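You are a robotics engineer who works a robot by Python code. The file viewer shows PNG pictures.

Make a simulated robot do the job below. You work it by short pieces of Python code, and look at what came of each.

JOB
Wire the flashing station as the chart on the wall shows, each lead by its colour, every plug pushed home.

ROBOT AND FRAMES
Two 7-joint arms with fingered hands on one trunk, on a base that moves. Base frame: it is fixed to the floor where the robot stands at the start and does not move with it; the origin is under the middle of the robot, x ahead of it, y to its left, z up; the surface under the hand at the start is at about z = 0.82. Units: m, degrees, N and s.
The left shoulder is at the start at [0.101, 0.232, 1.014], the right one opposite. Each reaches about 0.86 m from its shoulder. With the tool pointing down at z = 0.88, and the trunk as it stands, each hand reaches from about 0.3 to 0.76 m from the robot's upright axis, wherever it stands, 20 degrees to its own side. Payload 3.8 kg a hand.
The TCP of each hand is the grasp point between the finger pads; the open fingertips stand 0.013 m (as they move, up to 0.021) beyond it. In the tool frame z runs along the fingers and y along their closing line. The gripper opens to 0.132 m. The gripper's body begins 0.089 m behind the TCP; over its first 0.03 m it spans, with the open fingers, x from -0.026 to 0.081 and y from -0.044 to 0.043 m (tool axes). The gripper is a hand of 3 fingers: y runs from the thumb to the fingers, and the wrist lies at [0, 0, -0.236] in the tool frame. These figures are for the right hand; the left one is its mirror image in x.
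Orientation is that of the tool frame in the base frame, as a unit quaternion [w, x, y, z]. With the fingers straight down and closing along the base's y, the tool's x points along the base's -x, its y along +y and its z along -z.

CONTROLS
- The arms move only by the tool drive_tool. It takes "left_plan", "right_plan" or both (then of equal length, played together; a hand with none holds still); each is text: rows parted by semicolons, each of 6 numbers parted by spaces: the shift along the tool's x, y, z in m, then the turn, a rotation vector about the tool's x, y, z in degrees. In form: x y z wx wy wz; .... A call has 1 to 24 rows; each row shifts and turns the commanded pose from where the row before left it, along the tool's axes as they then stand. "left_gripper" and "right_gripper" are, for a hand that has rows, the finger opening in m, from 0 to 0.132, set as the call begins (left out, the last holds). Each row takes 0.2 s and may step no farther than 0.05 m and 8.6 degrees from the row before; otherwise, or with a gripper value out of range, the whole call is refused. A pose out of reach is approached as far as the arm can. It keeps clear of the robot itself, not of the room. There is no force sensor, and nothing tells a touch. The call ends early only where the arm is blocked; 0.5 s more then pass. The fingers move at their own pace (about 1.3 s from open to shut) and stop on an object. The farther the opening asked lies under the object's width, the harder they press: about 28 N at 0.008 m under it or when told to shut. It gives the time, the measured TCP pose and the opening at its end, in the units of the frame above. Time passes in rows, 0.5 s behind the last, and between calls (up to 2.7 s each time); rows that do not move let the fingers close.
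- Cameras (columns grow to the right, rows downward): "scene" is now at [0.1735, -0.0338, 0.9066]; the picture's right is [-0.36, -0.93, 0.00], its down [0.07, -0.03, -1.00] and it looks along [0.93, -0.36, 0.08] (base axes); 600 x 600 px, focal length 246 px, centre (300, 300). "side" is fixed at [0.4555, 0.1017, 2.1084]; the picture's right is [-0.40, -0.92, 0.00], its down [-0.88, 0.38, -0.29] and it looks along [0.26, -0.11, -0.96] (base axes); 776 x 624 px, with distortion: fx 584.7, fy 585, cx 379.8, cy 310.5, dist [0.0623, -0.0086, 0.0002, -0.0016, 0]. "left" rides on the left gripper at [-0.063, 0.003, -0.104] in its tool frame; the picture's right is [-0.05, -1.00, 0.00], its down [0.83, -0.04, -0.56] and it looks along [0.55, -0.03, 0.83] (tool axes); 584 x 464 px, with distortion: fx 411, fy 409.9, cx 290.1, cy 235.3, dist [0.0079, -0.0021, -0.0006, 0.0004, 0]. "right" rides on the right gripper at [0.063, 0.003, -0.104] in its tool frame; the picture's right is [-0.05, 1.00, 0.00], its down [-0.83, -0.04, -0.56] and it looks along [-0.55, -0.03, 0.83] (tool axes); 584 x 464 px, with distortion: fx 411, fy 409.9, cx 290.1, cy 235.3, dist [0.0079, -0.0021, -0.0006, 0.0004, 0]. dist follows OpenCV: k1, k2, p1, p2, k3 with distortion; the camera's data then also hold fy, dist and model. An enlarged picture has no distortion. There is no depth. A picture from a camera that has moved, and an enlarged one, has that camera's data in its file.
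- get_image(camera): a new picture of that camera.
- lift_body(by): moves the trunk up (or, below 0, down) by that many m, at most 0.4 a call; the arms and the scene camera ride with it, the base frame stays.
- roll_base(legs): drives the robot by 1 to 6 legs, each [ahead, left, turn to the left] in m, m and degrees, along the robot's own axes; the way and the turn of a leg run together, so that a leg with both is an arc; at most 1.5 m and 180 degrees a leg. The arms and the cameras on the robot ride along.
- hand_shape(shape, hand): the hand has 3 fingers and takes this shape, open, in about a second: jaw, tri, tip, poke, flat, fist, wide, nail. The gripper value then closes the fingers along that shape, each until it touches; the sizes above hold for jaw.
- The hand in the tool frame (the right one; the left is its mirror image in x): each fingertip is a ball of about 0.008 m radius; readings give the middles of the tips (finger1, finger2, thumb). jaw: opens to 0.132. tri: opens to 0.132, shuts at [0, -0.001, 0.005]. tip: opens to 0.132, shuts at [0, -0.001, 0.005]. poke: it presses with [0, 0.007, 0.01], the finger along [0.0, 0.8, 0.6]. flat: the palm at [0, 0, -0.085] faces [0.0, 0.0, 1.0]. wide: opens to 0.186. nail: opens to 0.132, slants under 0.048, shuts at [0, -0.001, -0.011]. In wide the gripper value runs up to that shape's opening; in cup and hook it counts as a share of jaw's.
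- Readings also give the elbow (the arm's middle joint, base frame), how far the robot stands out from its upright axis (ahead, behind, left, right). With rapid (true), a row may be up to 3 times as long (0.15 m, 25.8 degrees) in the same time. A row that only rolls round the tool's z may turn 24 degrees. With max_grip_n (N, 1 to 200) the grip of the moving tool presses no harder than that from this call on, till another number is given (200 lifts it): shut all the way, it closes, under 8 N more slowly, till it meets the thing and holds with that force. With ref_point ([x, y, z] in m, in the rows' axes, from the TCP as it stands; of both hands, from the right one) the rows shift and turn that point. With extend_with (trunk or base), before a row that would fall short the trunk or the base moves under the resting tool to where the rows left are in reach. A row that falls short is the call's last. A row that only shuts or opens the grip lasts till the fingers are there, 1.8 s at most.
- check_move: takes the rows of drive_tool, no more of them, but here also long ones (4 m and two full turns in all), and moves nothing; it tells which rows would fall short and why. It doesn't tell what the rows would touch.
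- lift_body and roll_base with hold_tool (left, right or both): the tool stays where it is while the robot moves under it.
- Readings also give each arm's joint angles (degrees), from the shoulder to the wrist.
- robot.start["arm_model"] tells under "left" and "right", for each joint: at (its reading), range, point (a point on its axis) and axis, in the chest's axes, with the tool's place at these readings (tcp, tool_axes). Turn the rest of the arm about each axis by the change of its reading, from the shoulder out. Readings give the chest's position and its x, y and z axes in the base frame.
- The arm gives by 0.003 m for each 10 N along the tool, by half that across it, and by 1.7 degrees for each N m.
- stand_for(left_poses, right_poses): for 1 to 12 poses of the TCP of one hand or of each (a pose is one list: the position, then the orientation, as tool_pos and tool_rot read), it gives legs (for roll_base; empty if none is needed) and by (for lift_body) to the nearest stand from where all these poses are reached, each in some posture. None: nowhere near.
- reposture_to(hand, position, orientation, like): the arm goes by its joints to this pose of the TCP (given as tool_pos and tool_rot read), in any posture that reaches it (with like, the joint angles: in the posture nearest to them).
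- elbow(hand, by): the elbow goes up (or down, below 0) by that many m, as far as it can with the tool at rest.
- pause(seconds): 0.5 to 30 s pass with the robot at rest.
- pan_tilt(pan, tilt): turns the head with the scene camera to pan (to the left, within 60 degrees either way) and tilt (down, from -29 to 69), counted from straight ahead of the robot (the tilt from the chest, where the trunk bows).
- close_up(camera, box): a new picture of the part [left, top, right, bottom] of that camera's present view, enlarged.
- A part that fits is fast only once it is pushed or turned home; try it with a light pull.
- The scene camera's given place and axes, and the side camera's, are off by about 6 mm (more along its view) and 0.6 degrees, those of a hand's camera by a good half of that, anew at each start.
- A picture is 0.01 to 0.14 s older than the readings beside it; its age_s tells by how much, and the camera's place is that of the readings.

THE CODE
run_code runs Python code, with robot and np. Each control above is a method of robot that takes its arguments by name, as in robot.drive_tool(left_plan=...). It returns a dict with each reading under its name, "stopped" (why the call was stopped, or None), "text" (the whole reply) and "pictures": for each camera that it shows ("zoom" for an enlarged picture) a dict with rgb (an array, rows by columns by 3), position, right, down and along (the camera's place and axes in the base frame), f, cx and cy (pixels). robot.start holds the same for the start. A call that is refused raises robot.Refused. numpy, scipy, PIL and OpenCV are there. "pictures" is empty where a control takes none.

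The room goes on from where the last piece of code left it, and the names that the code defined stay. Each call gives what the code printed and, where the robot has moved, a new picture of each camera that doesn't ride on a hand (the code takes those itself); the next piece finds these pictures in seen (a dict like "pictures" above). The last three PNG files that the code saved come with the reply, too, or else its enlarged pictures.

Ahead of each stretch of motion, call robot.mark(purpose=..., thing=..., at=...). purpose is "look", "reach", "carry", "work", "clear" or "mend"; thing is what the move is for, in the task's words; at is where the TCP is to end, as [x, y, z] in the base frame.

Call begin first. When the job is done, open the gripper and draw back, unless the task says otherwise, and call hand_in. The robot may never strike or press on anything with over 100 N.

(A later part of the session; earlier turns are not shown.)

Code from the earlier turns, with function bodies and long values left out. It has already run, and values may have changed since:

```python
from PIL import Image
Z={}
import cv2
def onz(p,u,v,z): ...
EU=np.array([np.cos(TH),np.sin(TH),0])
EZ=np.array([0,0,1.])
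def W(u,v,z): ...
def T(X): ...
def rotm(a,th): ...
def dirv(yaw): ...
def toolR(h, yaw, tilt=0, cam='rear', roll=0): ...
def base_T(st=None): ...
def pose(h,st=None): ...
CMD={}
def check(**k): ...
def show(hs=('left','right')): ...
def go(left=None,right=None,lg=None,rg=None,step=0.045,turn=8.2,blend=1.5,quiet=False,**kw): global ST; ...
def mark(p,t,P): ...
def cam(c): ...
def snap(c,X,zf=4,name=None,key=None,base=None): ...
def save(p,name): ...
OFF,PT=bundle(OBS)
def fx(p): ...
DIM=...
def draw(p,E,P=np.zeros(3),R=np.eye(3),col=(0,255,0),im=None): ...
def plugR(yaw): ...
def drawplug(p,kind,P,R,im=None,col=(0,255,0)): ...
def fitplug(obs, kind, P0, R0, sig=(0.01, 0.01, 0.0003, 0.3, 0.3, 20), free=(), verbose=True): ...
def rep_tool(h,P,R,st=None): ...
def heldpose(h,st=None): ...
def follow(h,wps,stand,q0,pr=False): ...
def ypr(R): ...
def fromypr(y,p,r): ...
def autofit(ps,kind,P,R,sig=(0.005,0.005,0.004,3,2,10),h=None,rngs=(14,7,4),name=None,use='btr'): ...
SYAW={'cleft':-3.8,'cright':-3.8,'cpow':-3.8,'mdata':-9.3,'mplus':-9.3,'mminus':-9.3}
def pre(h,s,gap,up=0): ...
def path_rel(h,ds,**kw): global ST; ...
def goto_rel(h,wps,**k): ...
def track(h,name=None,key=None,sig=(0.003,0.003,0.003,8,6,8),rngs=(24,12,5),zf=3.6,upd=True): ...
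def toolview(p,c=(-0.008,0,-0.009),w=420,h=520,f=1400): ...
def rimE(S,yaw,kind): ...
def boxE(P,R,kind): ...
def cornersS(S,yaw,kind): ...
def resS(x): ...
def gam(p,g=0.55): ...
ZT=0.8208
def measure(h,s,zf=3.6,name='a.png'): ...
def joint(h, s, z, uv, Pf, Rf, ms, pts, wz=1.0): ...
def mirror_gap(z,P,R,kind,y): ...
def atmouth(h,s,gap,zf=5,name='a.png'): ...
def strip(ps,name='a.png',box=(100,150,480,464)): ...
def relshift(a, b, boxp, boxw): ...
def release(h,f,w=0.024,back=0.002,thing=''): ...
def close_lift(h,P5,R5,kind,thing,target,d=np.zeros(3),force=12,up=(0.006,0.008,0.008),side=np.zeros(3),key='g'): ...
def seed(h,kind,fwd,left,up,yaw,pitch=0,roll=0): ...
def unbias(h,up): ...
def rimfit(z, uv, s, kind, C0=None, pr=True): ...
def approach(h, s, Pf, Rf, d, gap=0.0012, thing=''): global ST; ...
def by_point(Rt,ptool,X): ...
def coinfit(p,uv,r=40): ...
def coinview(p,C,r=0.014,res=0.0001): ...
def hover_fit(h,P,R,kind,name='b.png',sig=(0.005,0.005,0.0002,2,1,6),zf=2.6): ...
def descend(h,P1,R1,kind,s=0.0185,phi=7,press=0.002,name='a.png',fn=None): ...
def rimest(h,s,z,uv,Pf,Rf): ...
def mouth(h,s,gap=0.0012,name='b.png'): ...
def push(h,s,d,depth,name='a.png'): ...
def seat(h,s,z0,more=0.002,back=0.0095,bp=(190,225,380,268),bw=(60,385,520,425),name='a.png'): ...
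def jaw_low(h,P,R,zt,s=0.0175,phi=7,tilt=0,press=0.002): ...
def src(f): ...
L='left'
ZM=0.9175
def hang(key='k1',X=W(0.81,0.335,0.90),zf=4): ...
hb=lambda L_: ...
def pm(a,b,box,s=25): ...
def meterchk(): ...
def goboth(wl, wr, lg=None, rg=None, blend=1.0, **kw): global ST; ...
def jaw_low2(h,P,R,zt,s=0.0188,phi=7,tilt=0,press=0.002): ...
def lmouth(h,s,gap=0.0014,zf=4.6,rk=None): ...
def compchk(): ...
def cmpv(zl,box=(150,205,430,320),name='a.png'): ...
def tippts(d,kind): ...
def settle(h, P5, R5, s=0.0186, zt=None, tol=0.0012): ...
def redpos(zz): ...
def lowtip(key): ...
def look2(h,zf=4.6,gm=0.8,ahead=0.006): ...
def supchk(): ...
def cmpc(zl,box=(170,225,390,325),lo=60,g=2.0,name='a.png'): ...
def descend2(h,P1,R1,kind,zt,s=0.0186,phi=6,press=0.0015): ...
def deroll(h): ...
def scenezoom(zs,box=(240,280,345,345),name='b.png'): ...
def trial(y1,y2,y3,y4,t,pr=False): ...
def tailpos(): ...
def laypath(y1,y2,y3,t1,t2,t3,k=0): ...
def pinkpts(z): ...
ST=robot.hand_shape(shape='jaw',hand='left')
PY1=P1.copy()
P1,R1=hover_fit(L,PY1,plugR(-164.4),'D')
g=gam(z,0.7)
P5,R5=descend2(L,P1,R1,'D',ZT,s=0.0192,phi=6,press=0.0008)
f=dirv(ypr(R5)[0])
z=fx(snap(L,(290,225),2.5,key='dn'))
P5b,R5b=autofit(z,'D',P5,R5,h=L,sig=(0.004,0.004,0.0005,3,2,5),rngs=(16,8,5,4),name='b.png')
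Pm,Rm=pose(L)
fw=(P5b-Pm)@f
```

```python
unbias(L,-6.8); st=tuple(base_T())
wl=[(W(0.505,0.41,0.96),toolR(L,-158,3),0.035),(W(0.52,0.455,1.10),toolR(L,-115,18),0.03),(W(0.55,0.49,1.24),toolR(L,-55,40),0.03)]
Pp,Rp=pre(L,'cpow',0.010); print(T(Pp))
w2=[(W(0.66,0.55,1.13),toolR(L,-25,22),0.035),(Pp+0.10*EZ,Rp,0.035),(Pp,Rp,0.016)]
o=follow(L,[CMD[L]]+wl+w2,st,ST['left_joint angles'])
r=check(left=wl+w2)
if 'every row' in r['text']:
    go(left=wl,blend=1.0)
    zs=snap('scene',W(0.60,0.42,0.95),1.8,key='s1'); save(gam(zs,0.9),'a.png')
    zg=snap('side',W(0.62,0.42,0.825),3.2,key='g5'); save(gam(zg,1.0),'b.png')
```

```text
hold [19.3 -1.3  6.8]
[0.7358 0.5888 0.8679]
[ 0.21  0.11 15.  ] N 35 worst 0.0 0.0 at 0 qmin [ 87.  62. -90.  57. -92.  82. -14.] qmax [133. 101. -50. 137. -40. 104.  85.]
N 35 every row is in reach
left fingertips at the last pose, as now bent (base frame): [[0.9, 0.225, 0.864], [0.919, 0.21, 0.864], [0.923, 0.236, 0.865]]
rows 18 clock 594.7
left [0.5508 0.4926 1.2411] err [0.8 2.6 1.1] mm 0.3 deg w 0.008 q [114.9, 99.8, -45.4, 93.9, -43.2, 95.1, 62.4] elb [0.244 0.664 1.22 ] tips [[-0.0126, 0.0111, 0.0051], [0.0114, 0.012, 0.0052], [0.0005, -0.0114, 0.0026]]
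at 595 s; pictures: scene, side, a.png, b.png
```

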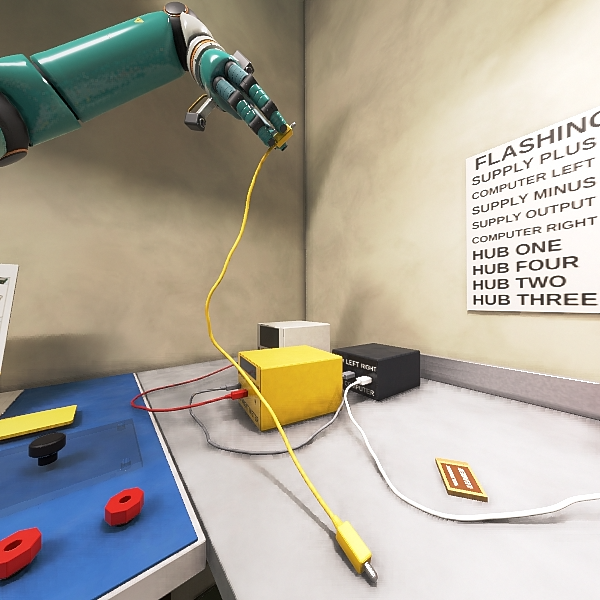

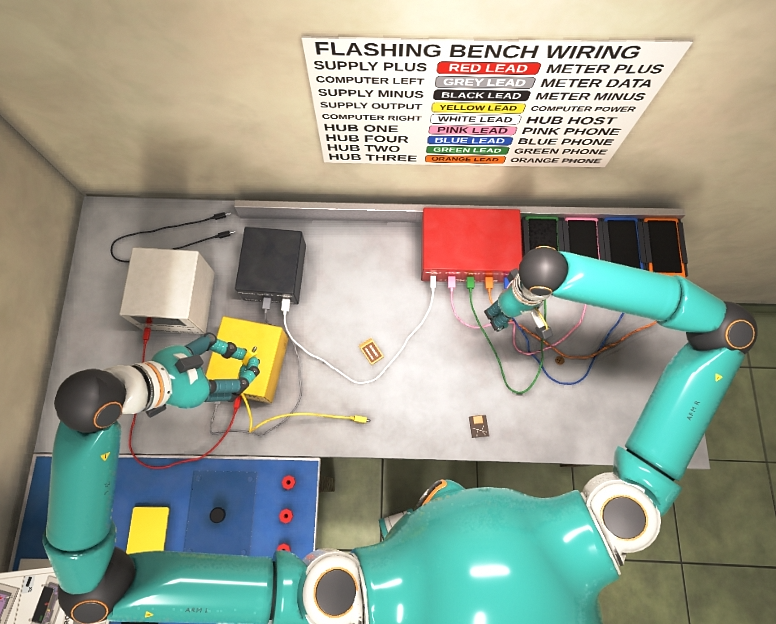

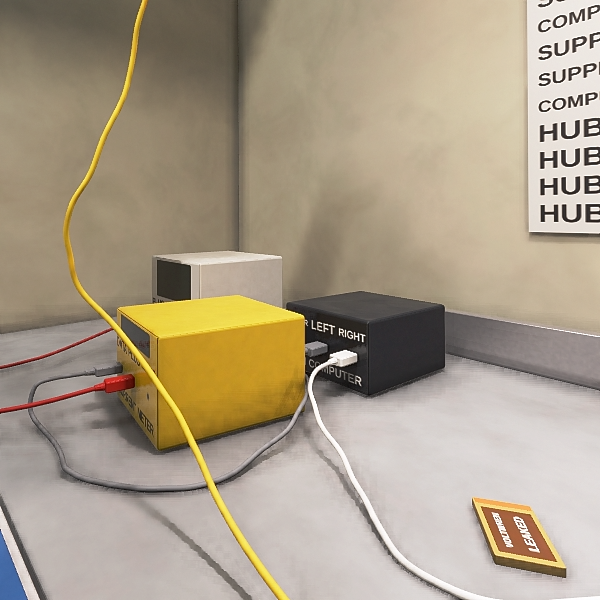

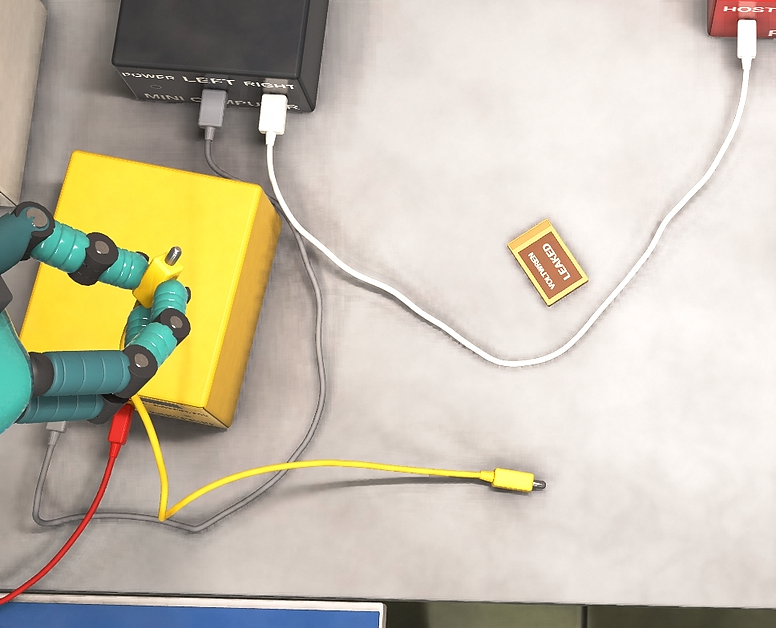

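```python
for nm,(u,v) in dict(bl=(74,151),br=(259,184),fr=(200,405)).items(): print(nm,T(onz(zg,u,v,ZM)).round(4))
print('cpow',T(onz(zg,155.5,86,0.861)).round(4),T(PT['cpow']).round(4),'comp top',T(onz(zg,113,65,0.902)).round(4),T(onz(zg,296,77,0.902)).round(4))
print('grey rear',T(onz(zg,210,125,0.866)).round(4))
P,R=heldpose(L); z=track(L,'a.png','g',zf=2.8,upd=False)
```

```text
bl [0.7069 0.6212 0.9175]
br [0.6871 0.4978 0.9175]
fr [0.5415 0.5249 0.9175]
cpow [0.7711 0.5851 0.861 ] [0.7745 0.5845 0.861 ] comp top [0.7723 0.6052 0.902 ] [0.7665 0.4809 0.902 ]
grey rear [0.7421 0.5438 0.866 ]
auto dx [-0.15  0.13  0.9 ] [ 0.4 -2.3  0.6] sd [0.61 0.12 0.76] [1.5 1.4 0.3] n 59 in 43
in hand: front face fwd/left/up mm [19.08  1.31 -5.9 ] yaw/pitch(down+)/roll [ 7.8 -3.   3.8]
at 595 s; pictures: a.png
```

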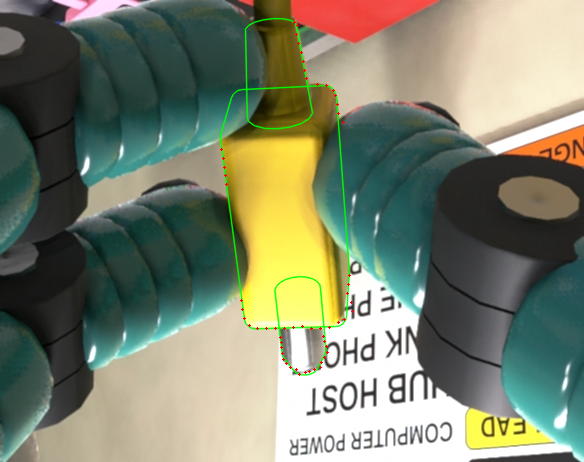

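```python
Pp,Rp=pre(L,'cpow',0.010)
w2=[(W(0.67,0.47,1.10),toolR(L,-35,18),0.04),(W(0.73,0.53,1.0),toolR(L,-16,3),0.03),(Pp+0.085*EZ,Rp,0.022),(Pp+0.04*EZ,Rp,0.016)]
r=check(left=w2+[(Pp,Rp,0.012)])
if 'every row' in r['text']:
    go(left=w2,blend=0.8)
    b=fx(cam(L)); P,R=heldpose(L); save(draw(gam(b,0.7),rimE(PT['cpow'],SYAW['cpow'],'D'),im=drawplug(gam(b,0.7),'D',P,R)),'a.png')
    zs=snap('scene',W(0.72,0.57,0.90),4,key='s1'); save(gam(zs,0.8),'b.png')
```

```text
N 21 every row is in reach
left fingertips at the last pose, as now bent (base frame): [[0.9, 0.225, 0.864], [0.919, 0.21, 0.864], [0.923, 0.236, 0.865]]
rows 17 clock 599.3
left [0.7356 0.5916 0.9077] err [-0.2  2.8 -0.2] mm 0.3 deg w 0.0076 q [104.9, 61.9, -74.2, 57.6, -81.7, 91.3, 82.9] elb [0.439 0.597 1.136] tips [[-0.0122, 0.0098, 0.0046], [0.0122, 0.0114, 0.0049], [0.0005, -0.009, 0.0028]]
at 600 s; pictures: scene, side, a.png, b.png
```

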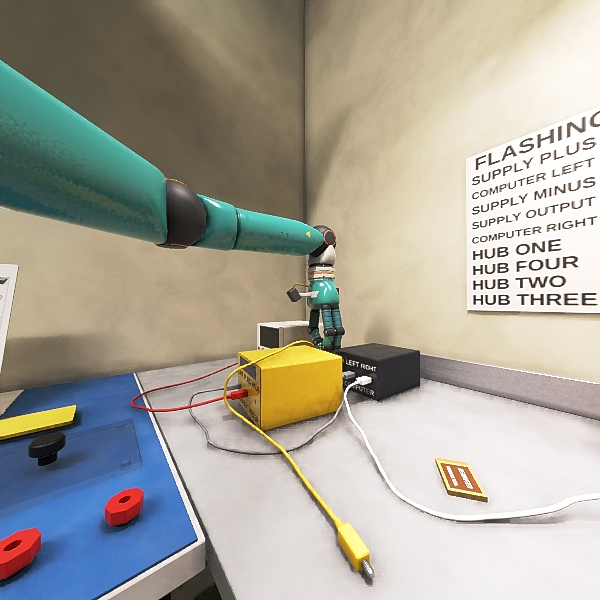

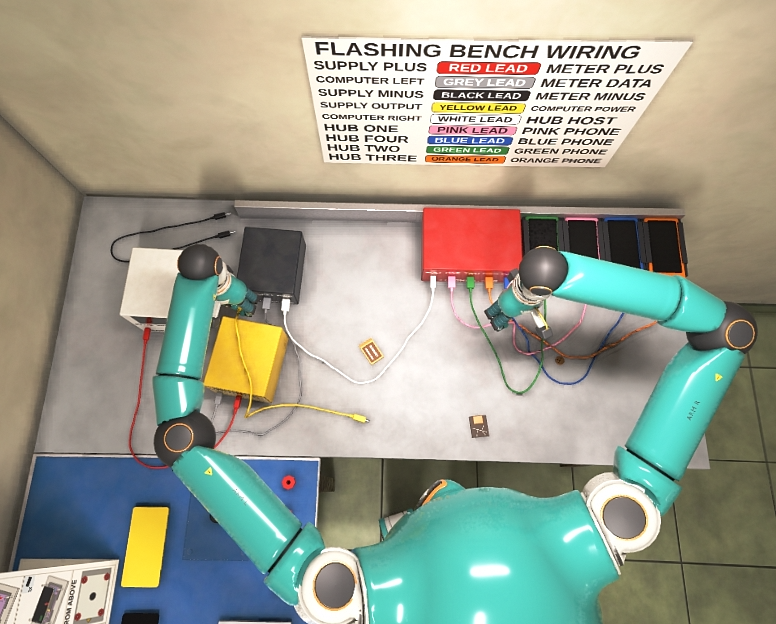

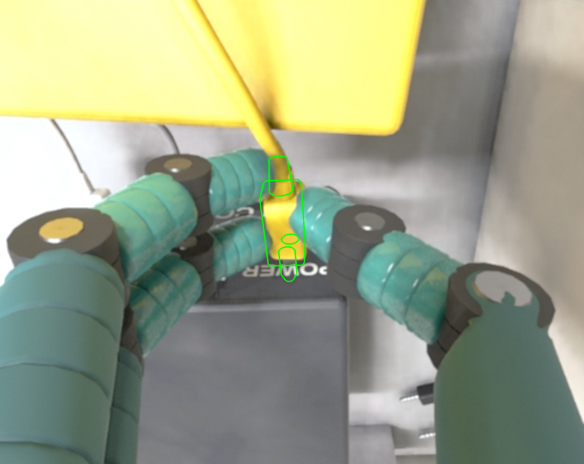

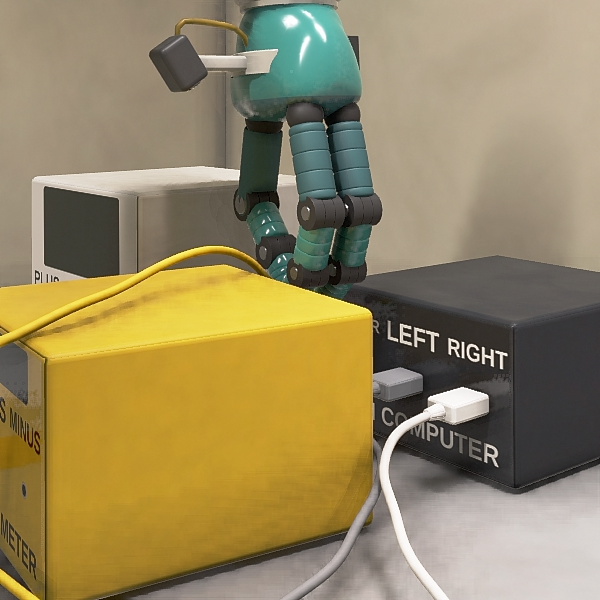

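```python
z=fx(snap(L,P-0.012*R[:,0],2.8,key='g'))
g=gam(z,1.0); Image.fromarray(cv2.resize(g['rgb'],None,fx=2,fy=2,interpolation=cv2.INTER_CUBIC)).save('a.png')
zq=snap('side',W(0.72,0.585,0.90),6,key='p2'); save(gam(zq,1.0),'b.png')
```

```text
at 603 s; pictures: a.png, b.png
```

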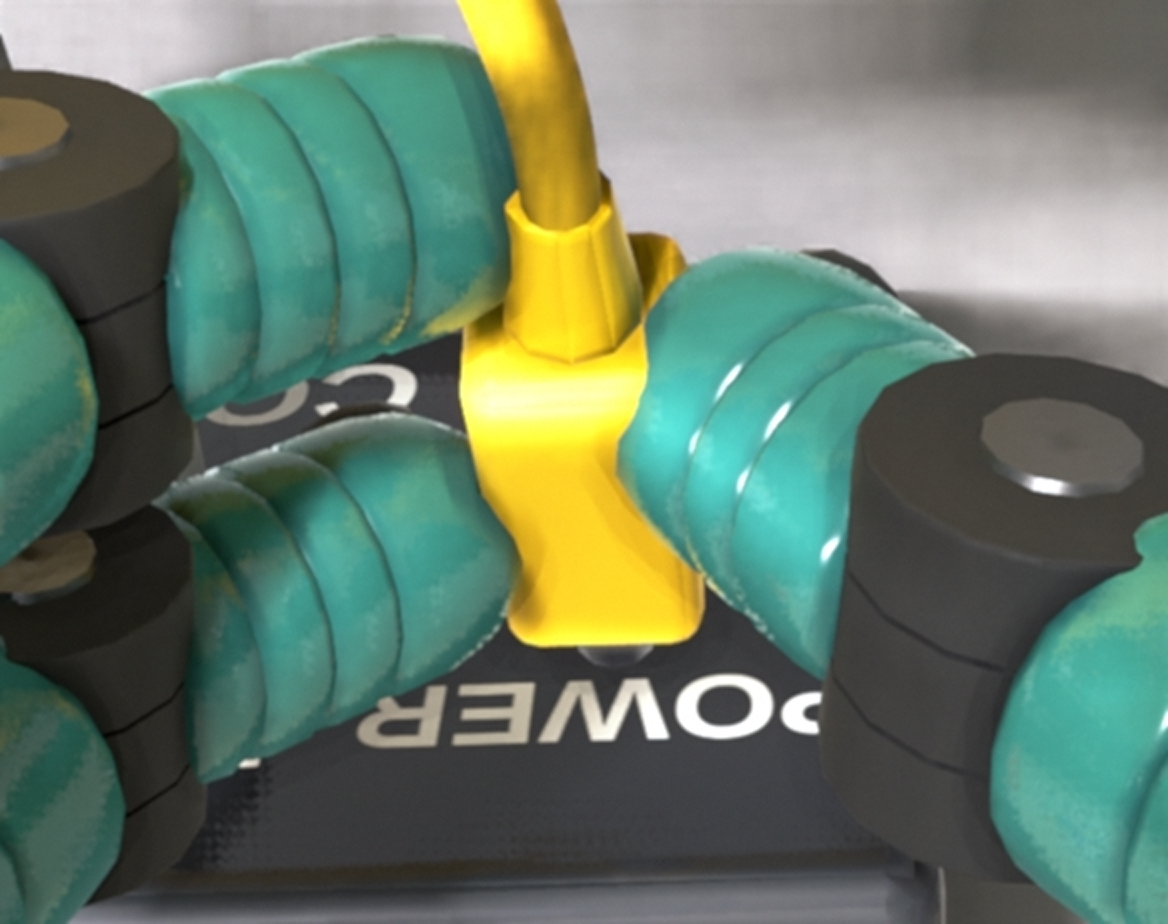

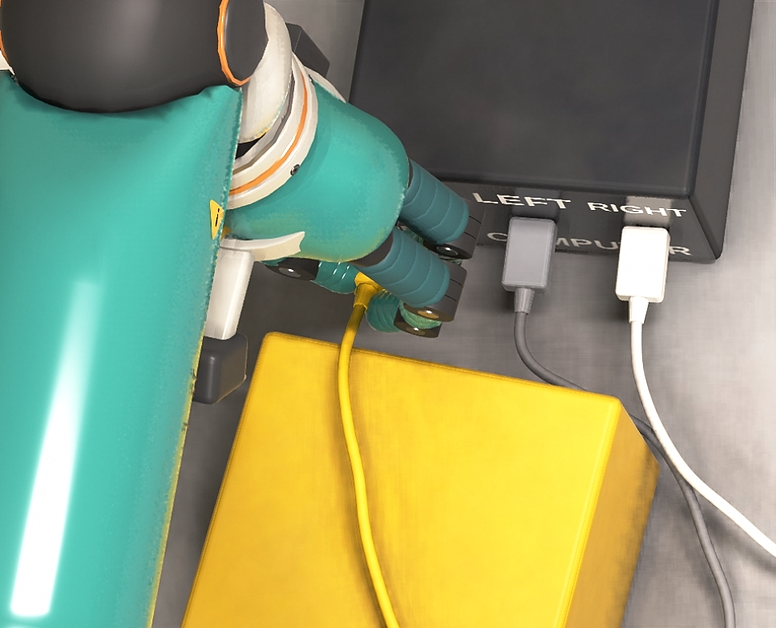

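```python
Pc,Rc=CMD[L]; Pt=W(0.745,0.385,ZT+0.0128); Rt_=toolR(L,-5)
wl=[(Pc+0.06*EZ,Rc,0.025),(W(0.74,0.48,0.985),toolR(L,-15),0.035),(Pt+0.08*EZ,Rt_,0.035),(Pt+0.018*EZ,Rt_,0.025)]
r=check(left=wl+[(Pt,Rt_,0.005)])
if 'every row' in r['text']:
    mark('mend','yellow lead, first plug',Pt)
    go(left=wl+[(Pt,Rt_,0.005)],blend=0.8)
    z=fx(snap(L,(290,225),2.5,key='dn')); P,R=heldpose(L); P5,R5=autofit(z,'D',P,R,h=L,sig=(0.004,0.004,0.001,5,4,5),rngs=(24,12,7,4),name='a.png'); rep_tool(L,P5,R5)
    zs=snap('scene',W(0.66,0.45,0.86),2.5,key='s1'); save(gam(zs,0.9),'b.png')
```

```text
N 17 every row is in reach
left fingertips at the last pose, as now bent (base frame): [[0.824, 0.036, 0.83], [0.844, 0.023, 0.829], [0.844, 0.046, 0.831]]
rows 16 clock 607.8
left [0.7454 0.3871 0.835 ] err [0.4 2.1 1.4] mm 0.5 deg w 0.008 q [105.1, 47.9, -79.2, 77.5, -88.2, 82.5, 121.9] elb [0.49  0.541 1.111] tips [[-0.0121, 0.0109, 0.005], [0.0122, 0.0114, 0.0049], [0.0005, -0.009, 0.0028]]
auto dx [-1.32 -0.8  -0.12] [-3.1  4.6 -1. ] sd [0.78 0.18 0.93] [2.8 2.4 0.5] n 39 in 20
in hand: front face fwd/left/up mm [18.05  0.3  -6.98] yaw/pitch(down+)/roll [6.5 4.  0.3]
at 608 s; pictures: scene, side, a.png, b.png
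```

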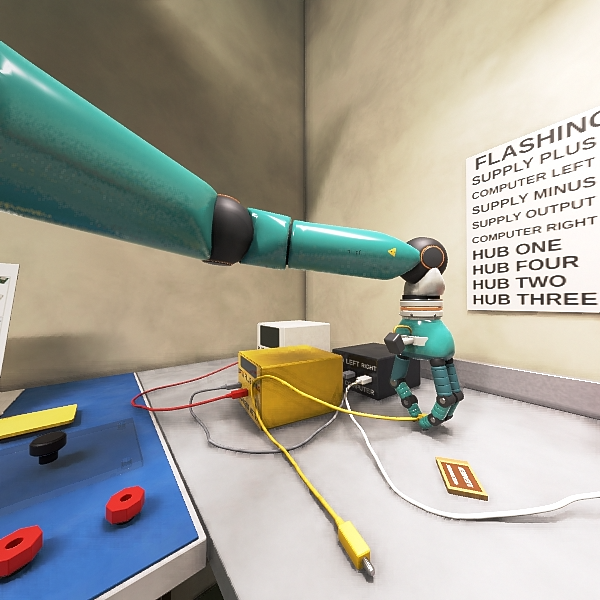

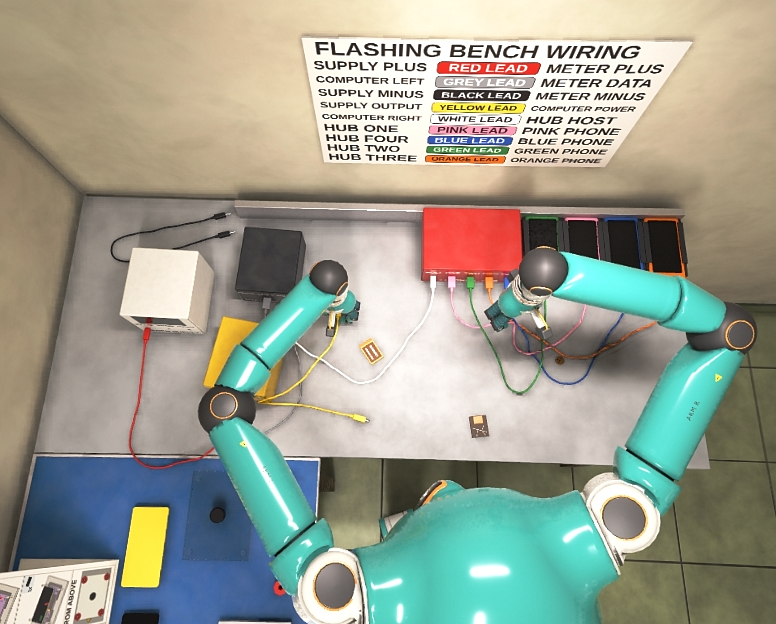

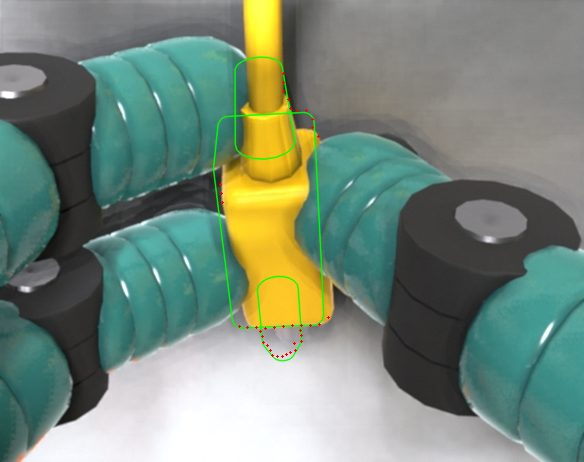

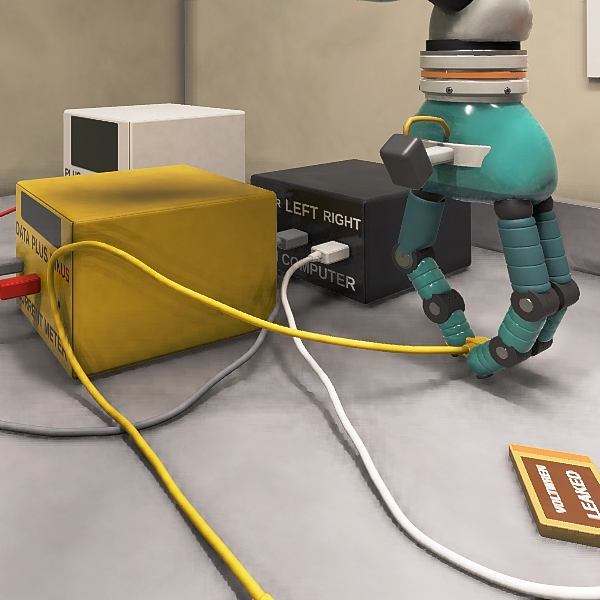

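```python
path_rel(L,[np.zeros(3)],left_gripper=0.018); show((L,))
z=fx(snap(L,(290,225),2.5,key='dn')); P,R=heldpose(L); P[2]=ZT+0.006; R=plugR(ypr(R)[0]); P5,R5=autofit(z,'D',P,R,h=L,sig=(0.004,0.004,0.001,5,4,5),rngs=(24,12,7,4),name='a.png'); rep_tool(L,P5,R5)
zs=snap('scene',P,6,key='s1'); save(gam(zs,0.9),'b.png')
```

```text
left [0.7454 0.3853 0.8343] err [0.4 0.3 0.7] mm 0.5 deg w 0.0209 q [105.0, 47.7, -79.3, 77.3, -88.2, 82.5, 121.9] elb [0.493 0.542 1.111] tips [[-0.0115, 0.018, 0.0052], [0.0124, 0.0177, 0.0044], [-0.0007, -0.02, 0.0042]]
auto dx [-2.87 -1.45  0.38] [ 7.2 -3.   1.3] sd [0.57 0.14 0.75] [2.3 1.8 0.5] n 60 in 24
in hand: front face fwd/left/up mm [16.59 -0.55 -7.15] yaw/pitch(down+)/roll [ 8.5 -3.   7.2]
at 609 s; pictures: scene, side, a.png, b.png
```

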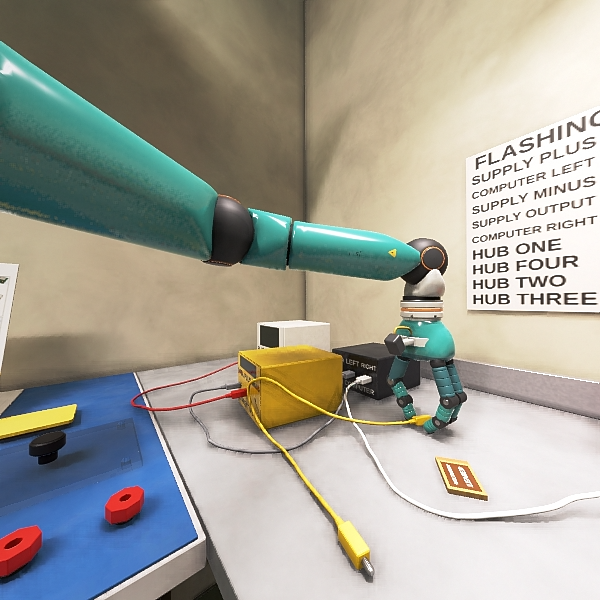

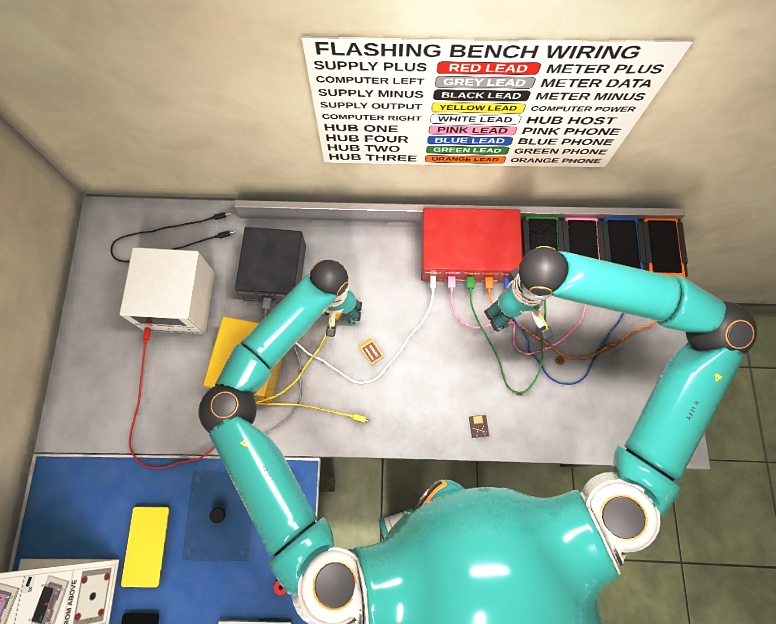

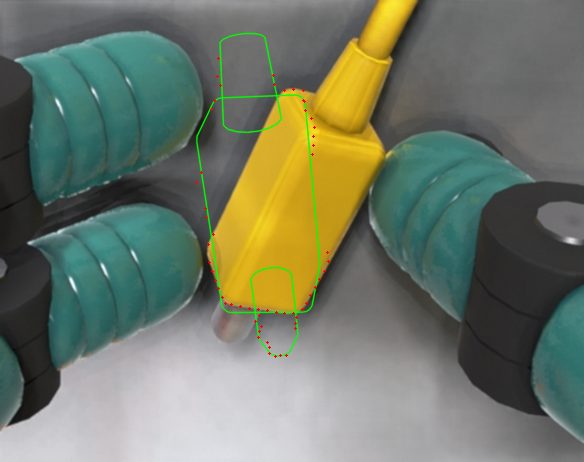

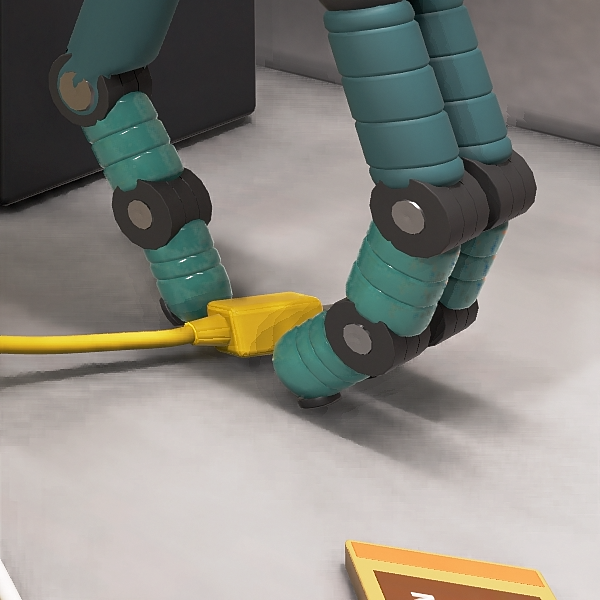

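```python
zs=fx(zs)
oL={'b':[(290,89),(283,97),(250,165),(212,240),(209,256),(222,298),(235,305),(295,312),(310,298),(345,228),(383,160),(378,130)],
    't':[(213,318),(213,335),(228,343),(243,337),(252,320)],
    'r':[(352,42),(335,68),(320,92),(391,60),(383,85),(371,115)]}
R0=fromypr(ypr(R)[0]-27,5,0)
best=None
for rl in (-35,-20,20,35):
    P0=onz(z,265,300,ZT+0.012); P0[2]=ZT+0.007
    Pq,Rq,_=fitplug([(z,oL)],'D',P0,fromypr(ypr(R)[0]-27,5,rl),sig=(0.006,0.006,0.002,15,10,15)); print(T(Pq).round(4),ypr(Rq).round(1))
    if rl==-35: im1=drawplug(gam(z,0.8),'D',Pq,Rq); A1=(Pq,Rq)
    if rl==35: im2=drawplug(gam(z,0.8),'D',Pq,Rq); A2=(Pq,Rq)
save(np.hstack([im1,im2]),'a.png')
save(np.hstack([drawplug(gam(zs,0.8),'D',*A1),drawplug(gam(zs,0.8),'D',*A2)]),'b.png')
```

```text
fit dx [-0.32 -3.16  0.8 ] [34.  -3.2 -2.5] sd [0.65 0.66 0.54] [1.9 1.2 0.8] {} res px [-1.9 -0.2 -0.5  0.8  2.1  0.   2.5 -2.8  3.2 -1.5  1.3  1.3 -2.4 -0.6 -0.6  1.  -1.8  0.4 -0.1 -0.4  0.  -1.4 -0.5]
[0.7582 0.3805 0.8303] [-26.5   1.3  -1.1]
fit dx [-0.27 -2.81  1.53] [18.9 -3.5 -2.1] sd [0.65 0.51 0.69] [1.9 1.3 0.7] {} res px [-1.9 -0.2 -0.5  0.8  2.1  0.1  2.6 -2.8  3.2 -1.5  1.3  1.4 -2.4 -0.5 -0.6  1.  -1.8  0.4 -0.1 -0.3  0.1 -1.4 -0.5]
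[0.7583 0.3805 0.8302] [-26.5   1.2  -1.2]
fit dx [-2.26 -0.55  5.68] [4.7 0.  0.2] sd [0.88 0.15 0.98] [2.4 1.9 0.5] {} res px [ 9.3  7.2 -2.6  0.1 -3.9  1.3 -0.2  4.9  7.1  1.4  1.  -4.  -0.1  1.7 -2.1 -2.1 -5.1  0.5 -1.  -0.9  0.4 -1.9 -1.3]
[0.7565 0.3809 0.8331] [-24.9   4.9  24.7]
fit dx [-2.25  0.94  5.63] [-10.3   0.    0.3] sd [0.88 0.36 0.93] [2.4 1.9 0.7] {} res px [ 9.3  7.2 -2.6  0.1 -3.9  1.3 -0.2  4.9  7.1  1.3  1.  -4.  -0.1  1.7 -2.1 -2.1 -5.1  0.5 -1.  -0.9  0.4 -1.9 -1.4]
[0.7565 0.3809 0.8331] [-24.9   4.9  24.8]
at 609 s; pictures: a.png, b.png
```

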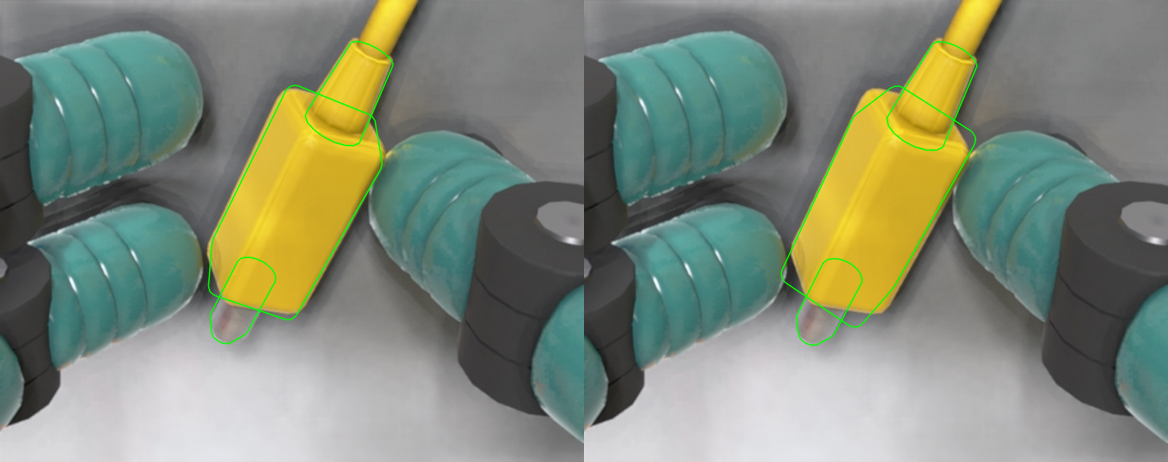

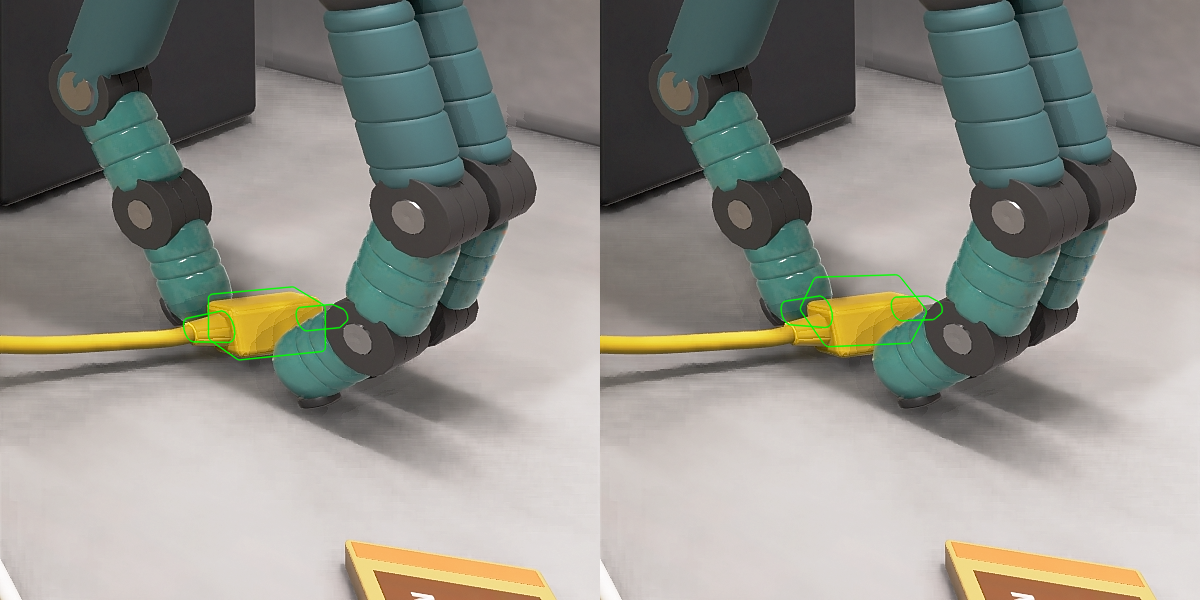

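```python
P0=A1[0].copy(); P0[2]=ZT+0.006
Pq,Rq,_=fitplug([(z,oL)],'D',P0,plugR(-26.5),sig=(0.006,0.006,0.0003,2,1,15)); print(T(Pq).round(4),ypr(Rq).round(1))
Rq=rotm(EZ,np.radians(-2))@Rq
Pg,Rg=jaw_low2(L,Pq,Rq,ZT,s=0.0190,phi=6,press=0.0005)
goto_rel(L,[(Pg,Rg,0.004)])
z=fx(snap(L,(290,225),2.5,key='dn')); P5,R5=autofit(z,'D',Pq,Rq,h=L,sig=(0.004,0.004,0.0005,3,2,8),rngs=(30,14,7,4),name='a.png'); rep_tool(L,P5,R5)
```

```text
fit dx [1.2  0.52 1.49] [-3.  -0.8 -0.4] sd [0.53 0.25 0.86] [1.8 1.1 0.4] {} res px [-0.9  0.1 -0.3  0.9  2.9  2.4  5.  -2.2  3.5 -0.8  0.6  3.2 -1.7  0.1 -0.   1.5 -1.6  1.2  0.4  0.1  1.4 -0.5  0.3]
[0.7595 0.3804 0.8283] [-26.9  -0.8  -3. ]
rows 6 clock 610.8
left [0.7408 0.3905 0.8346] err [-1.2  1.9  1.6] mm 0.4 deg w 0.0175 q [104.5, 48.5, -78.7, 78.1, -88.5, 82.8, 92.7] elb [0.487 0.544 1.109] tips [[-0.0117, 0.0164, 0.0047], [0.0119, 0.016, 0.0047], [-0.0004, -0.0173, 0.0043]]
auto dx [-2.39  1.42  0.17] [ 4.1 -0.1  3.4] sd [0.39 0.14 0.45] [1.2 1.8 0.4] n 72 in 28
in hand: front face fwd/left/up mm [18.56  3.38 -6.33] yaw/pitch(down+)/roll [ 8.7 -0.5  1.1]
at 611 s; pictures: scene, side, a.png
```

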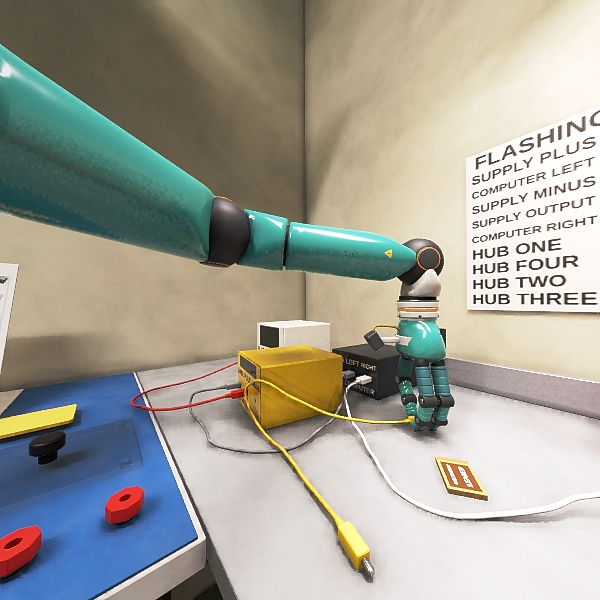

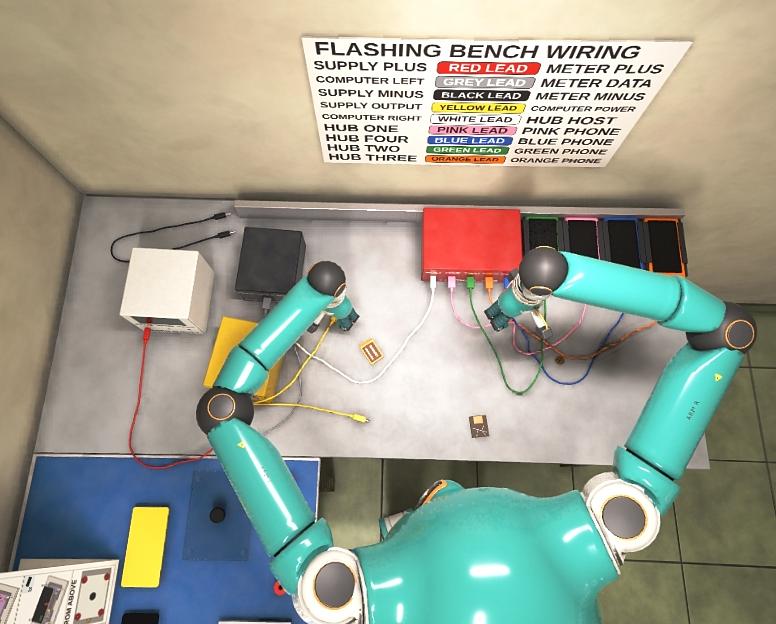

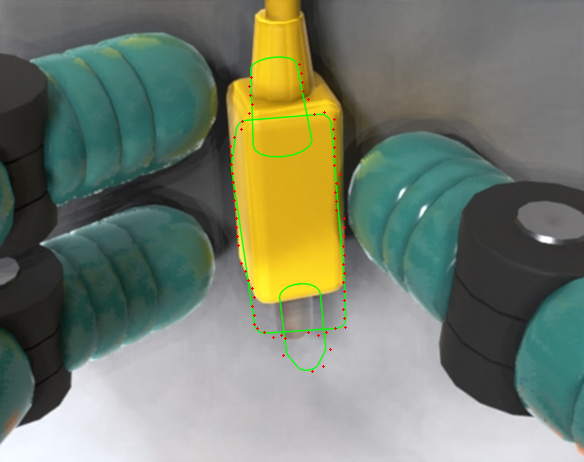

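```python
z=fx(snap(L,(290,210),2.8,key='dn'))
g=gam(z,0.9); Image.fromarray(cv2.resize(g['rgb'],None,fx=2,fy=2,interpolation=cv2.INTER_CUBIC)).save('a.png')
zs=fx(snap('scene',Pq,6,key='s1')); Image.fromarray(cv2.resize(gam(zs,0.9)['rgb'][220:400,150:420],None,fx=4,fy=4,interpolation=cv2.INTER_CUBIC)).save('b.png')
```

```text
at 611 s; pictures: a.png, b.png
```

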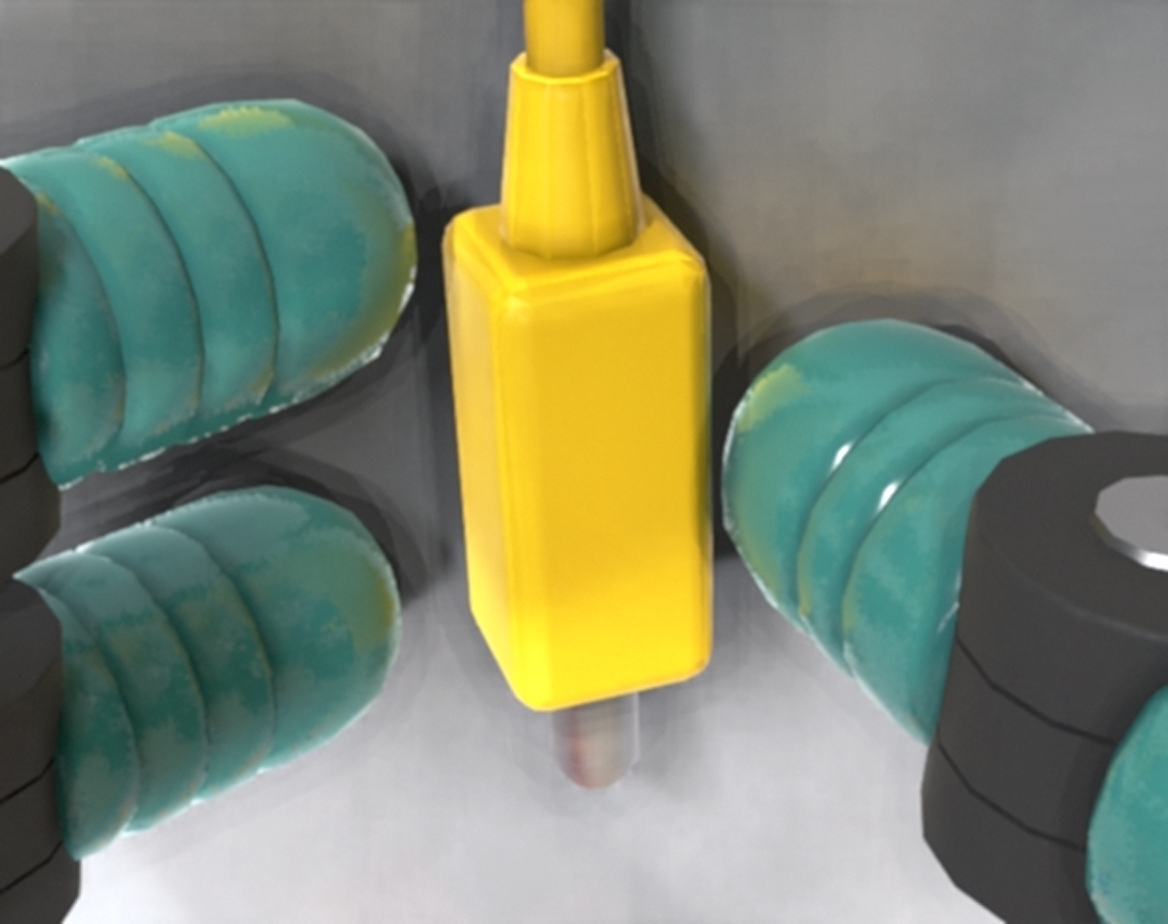

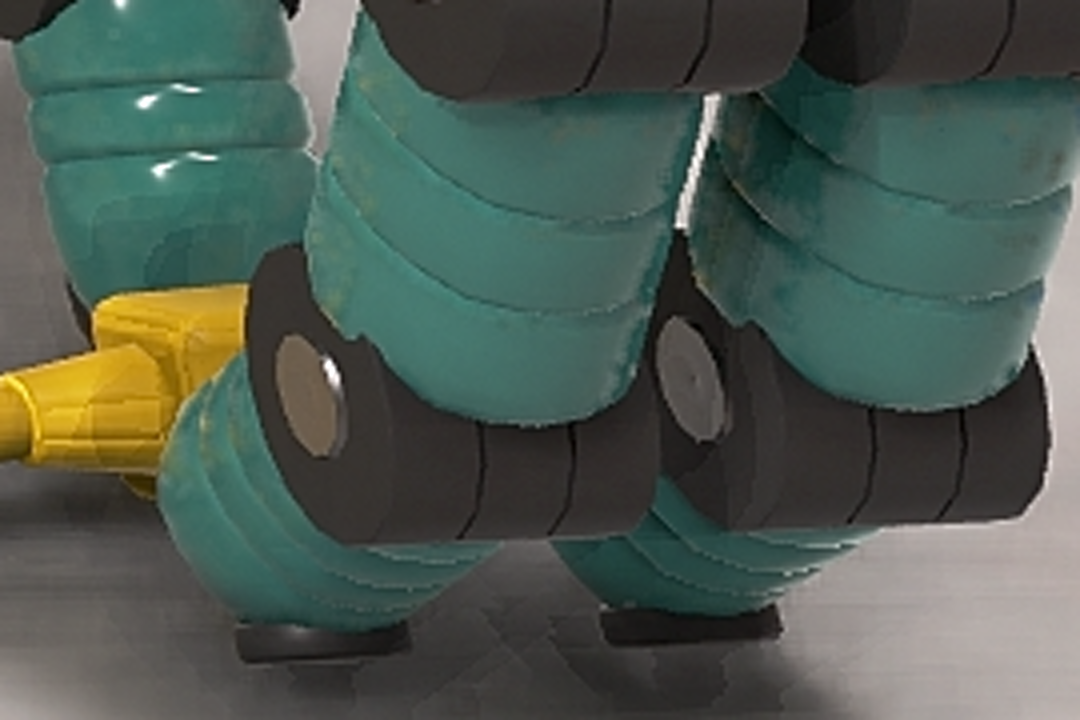

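```python
oL={'b':hb([(460,213),(444,245),(455,420),(470,610),(500,668),(530,708),(600,699),(700,672),(712,640),(711,450),(709,275),(675,228),(490,205)]),
    't':hb([(555,720),(560,765),(592,788),(628,770),(638,720)]),
    'r':hb([(511,70),(505,140),(501,200),(622,65),(632,140),(641,195),(520,55),(612,53)])}
P0=P5-0.005*R5[:,0]; P0[2]=ZT+0.0072
res=[fitplug([(z,oL)],'D',P0,fromypr(ypr(R5)[0],0,rl),sig=(0.006,0.006,0.0006,15,4,15)) for rl in (-18,18)]
for Pq,Rq,_ in res: print(T(Pq).round(4),ypr(Rq).round(1))
Pq,Rq,_=res[0]; p,r=rep_tool(L,Pq,Rq); save(drawplug(gam(z,0.8),'D',Pq,Rq),'b.png')
```

```text
fit dx [-1.17 -0.73  1.1 ] [ 1.8 -0.3 -3.7] sd [0.42 0.16 0.55] [1.3 1.3 0.4] {} res px [-1.4 -0.9  0.3  1.  -0.2  0.8  2.6 -0.4 -1.  -0.8 -0.9 -1.3  0.1 -3.9 -0.1 -1.6  0.9 -0.5  0.2  2.   2.9  1.9  2.3  3.4  1.3  1.3]
fit dx [-1.85  0.73  2.13] [-2.7 -1.1 -2.7] sd [0.51 0.33 0.71] [2.1 1.3 0.5] {} res px [  9.6   6.9  -3.3  -2.3  -8.7   9.4   0.6   7.8   7.6  -0.3   0.1 -15.3  -0.3  -0.9   2.5  -0.8  -1.9  -3.9   0.1   2.2   3.4   0.9   1.    1.8
   0.6  -0.3]
[0.7524 0.3851 0.8293] [-29.   -1.4 -16.2]
[0.7519 0.3858 0.8302] [-28.5  -0.3  15.3]
in hand: front face fwd/left/up mm [12.52  2.1  -5.39] yaw/pitch(down+)/roll [  5.3  -1.1 -16.2]
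at 611 s; pictures: b.png
```

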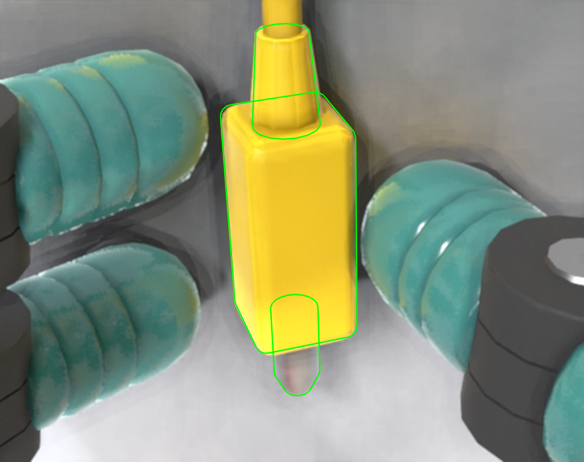

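```python
f=dirv(ypr(Rq)[0]); l=dirv(ypr(Rq)[0]+90)
path_rel(L,[-0.003*f+0.0006*l,-0.0028*f-0.0004*EZ]); show((L,))
z=fx(snap(L,(290,225),2.5,key='dn')); P5,R5=autofit(z,'D',Pq,Rq,h=L,sig=(0.004,0.004,0.0005,5,2,8),rngs=(24,12,7,4),name='a.png'); p,r=rep_tool(L,P5,R5)
```

```text
left [0.7375 0.3938 0.8339] err [0.3 1.9 1.3] mm 0.4 deg w 0.0178 q [104.3, 49.4, -78.6, 79.3, -88.6, 82.7, 93.1] elb [0.485 0.548 1.107] tips [[-0.012, 0.0169, 0.0045], [0.0116, 0.017, 0.0055], [-0.0001, -0.0179, 0.0043]]
auto dx [-1.53  1.09  0.1 ] [-8.4  0.6  1.4] sd [0.32 0.14 0.41] [1.3 1.  0.4] n 90 in 64
in hand: front face fwd/left/up mm [15.49  2.14 -4.95] yaw/pitch(down+)/roll [  6.5  -0.1 -24.5]
at 612 s; pictures: scene, side, a.png
```

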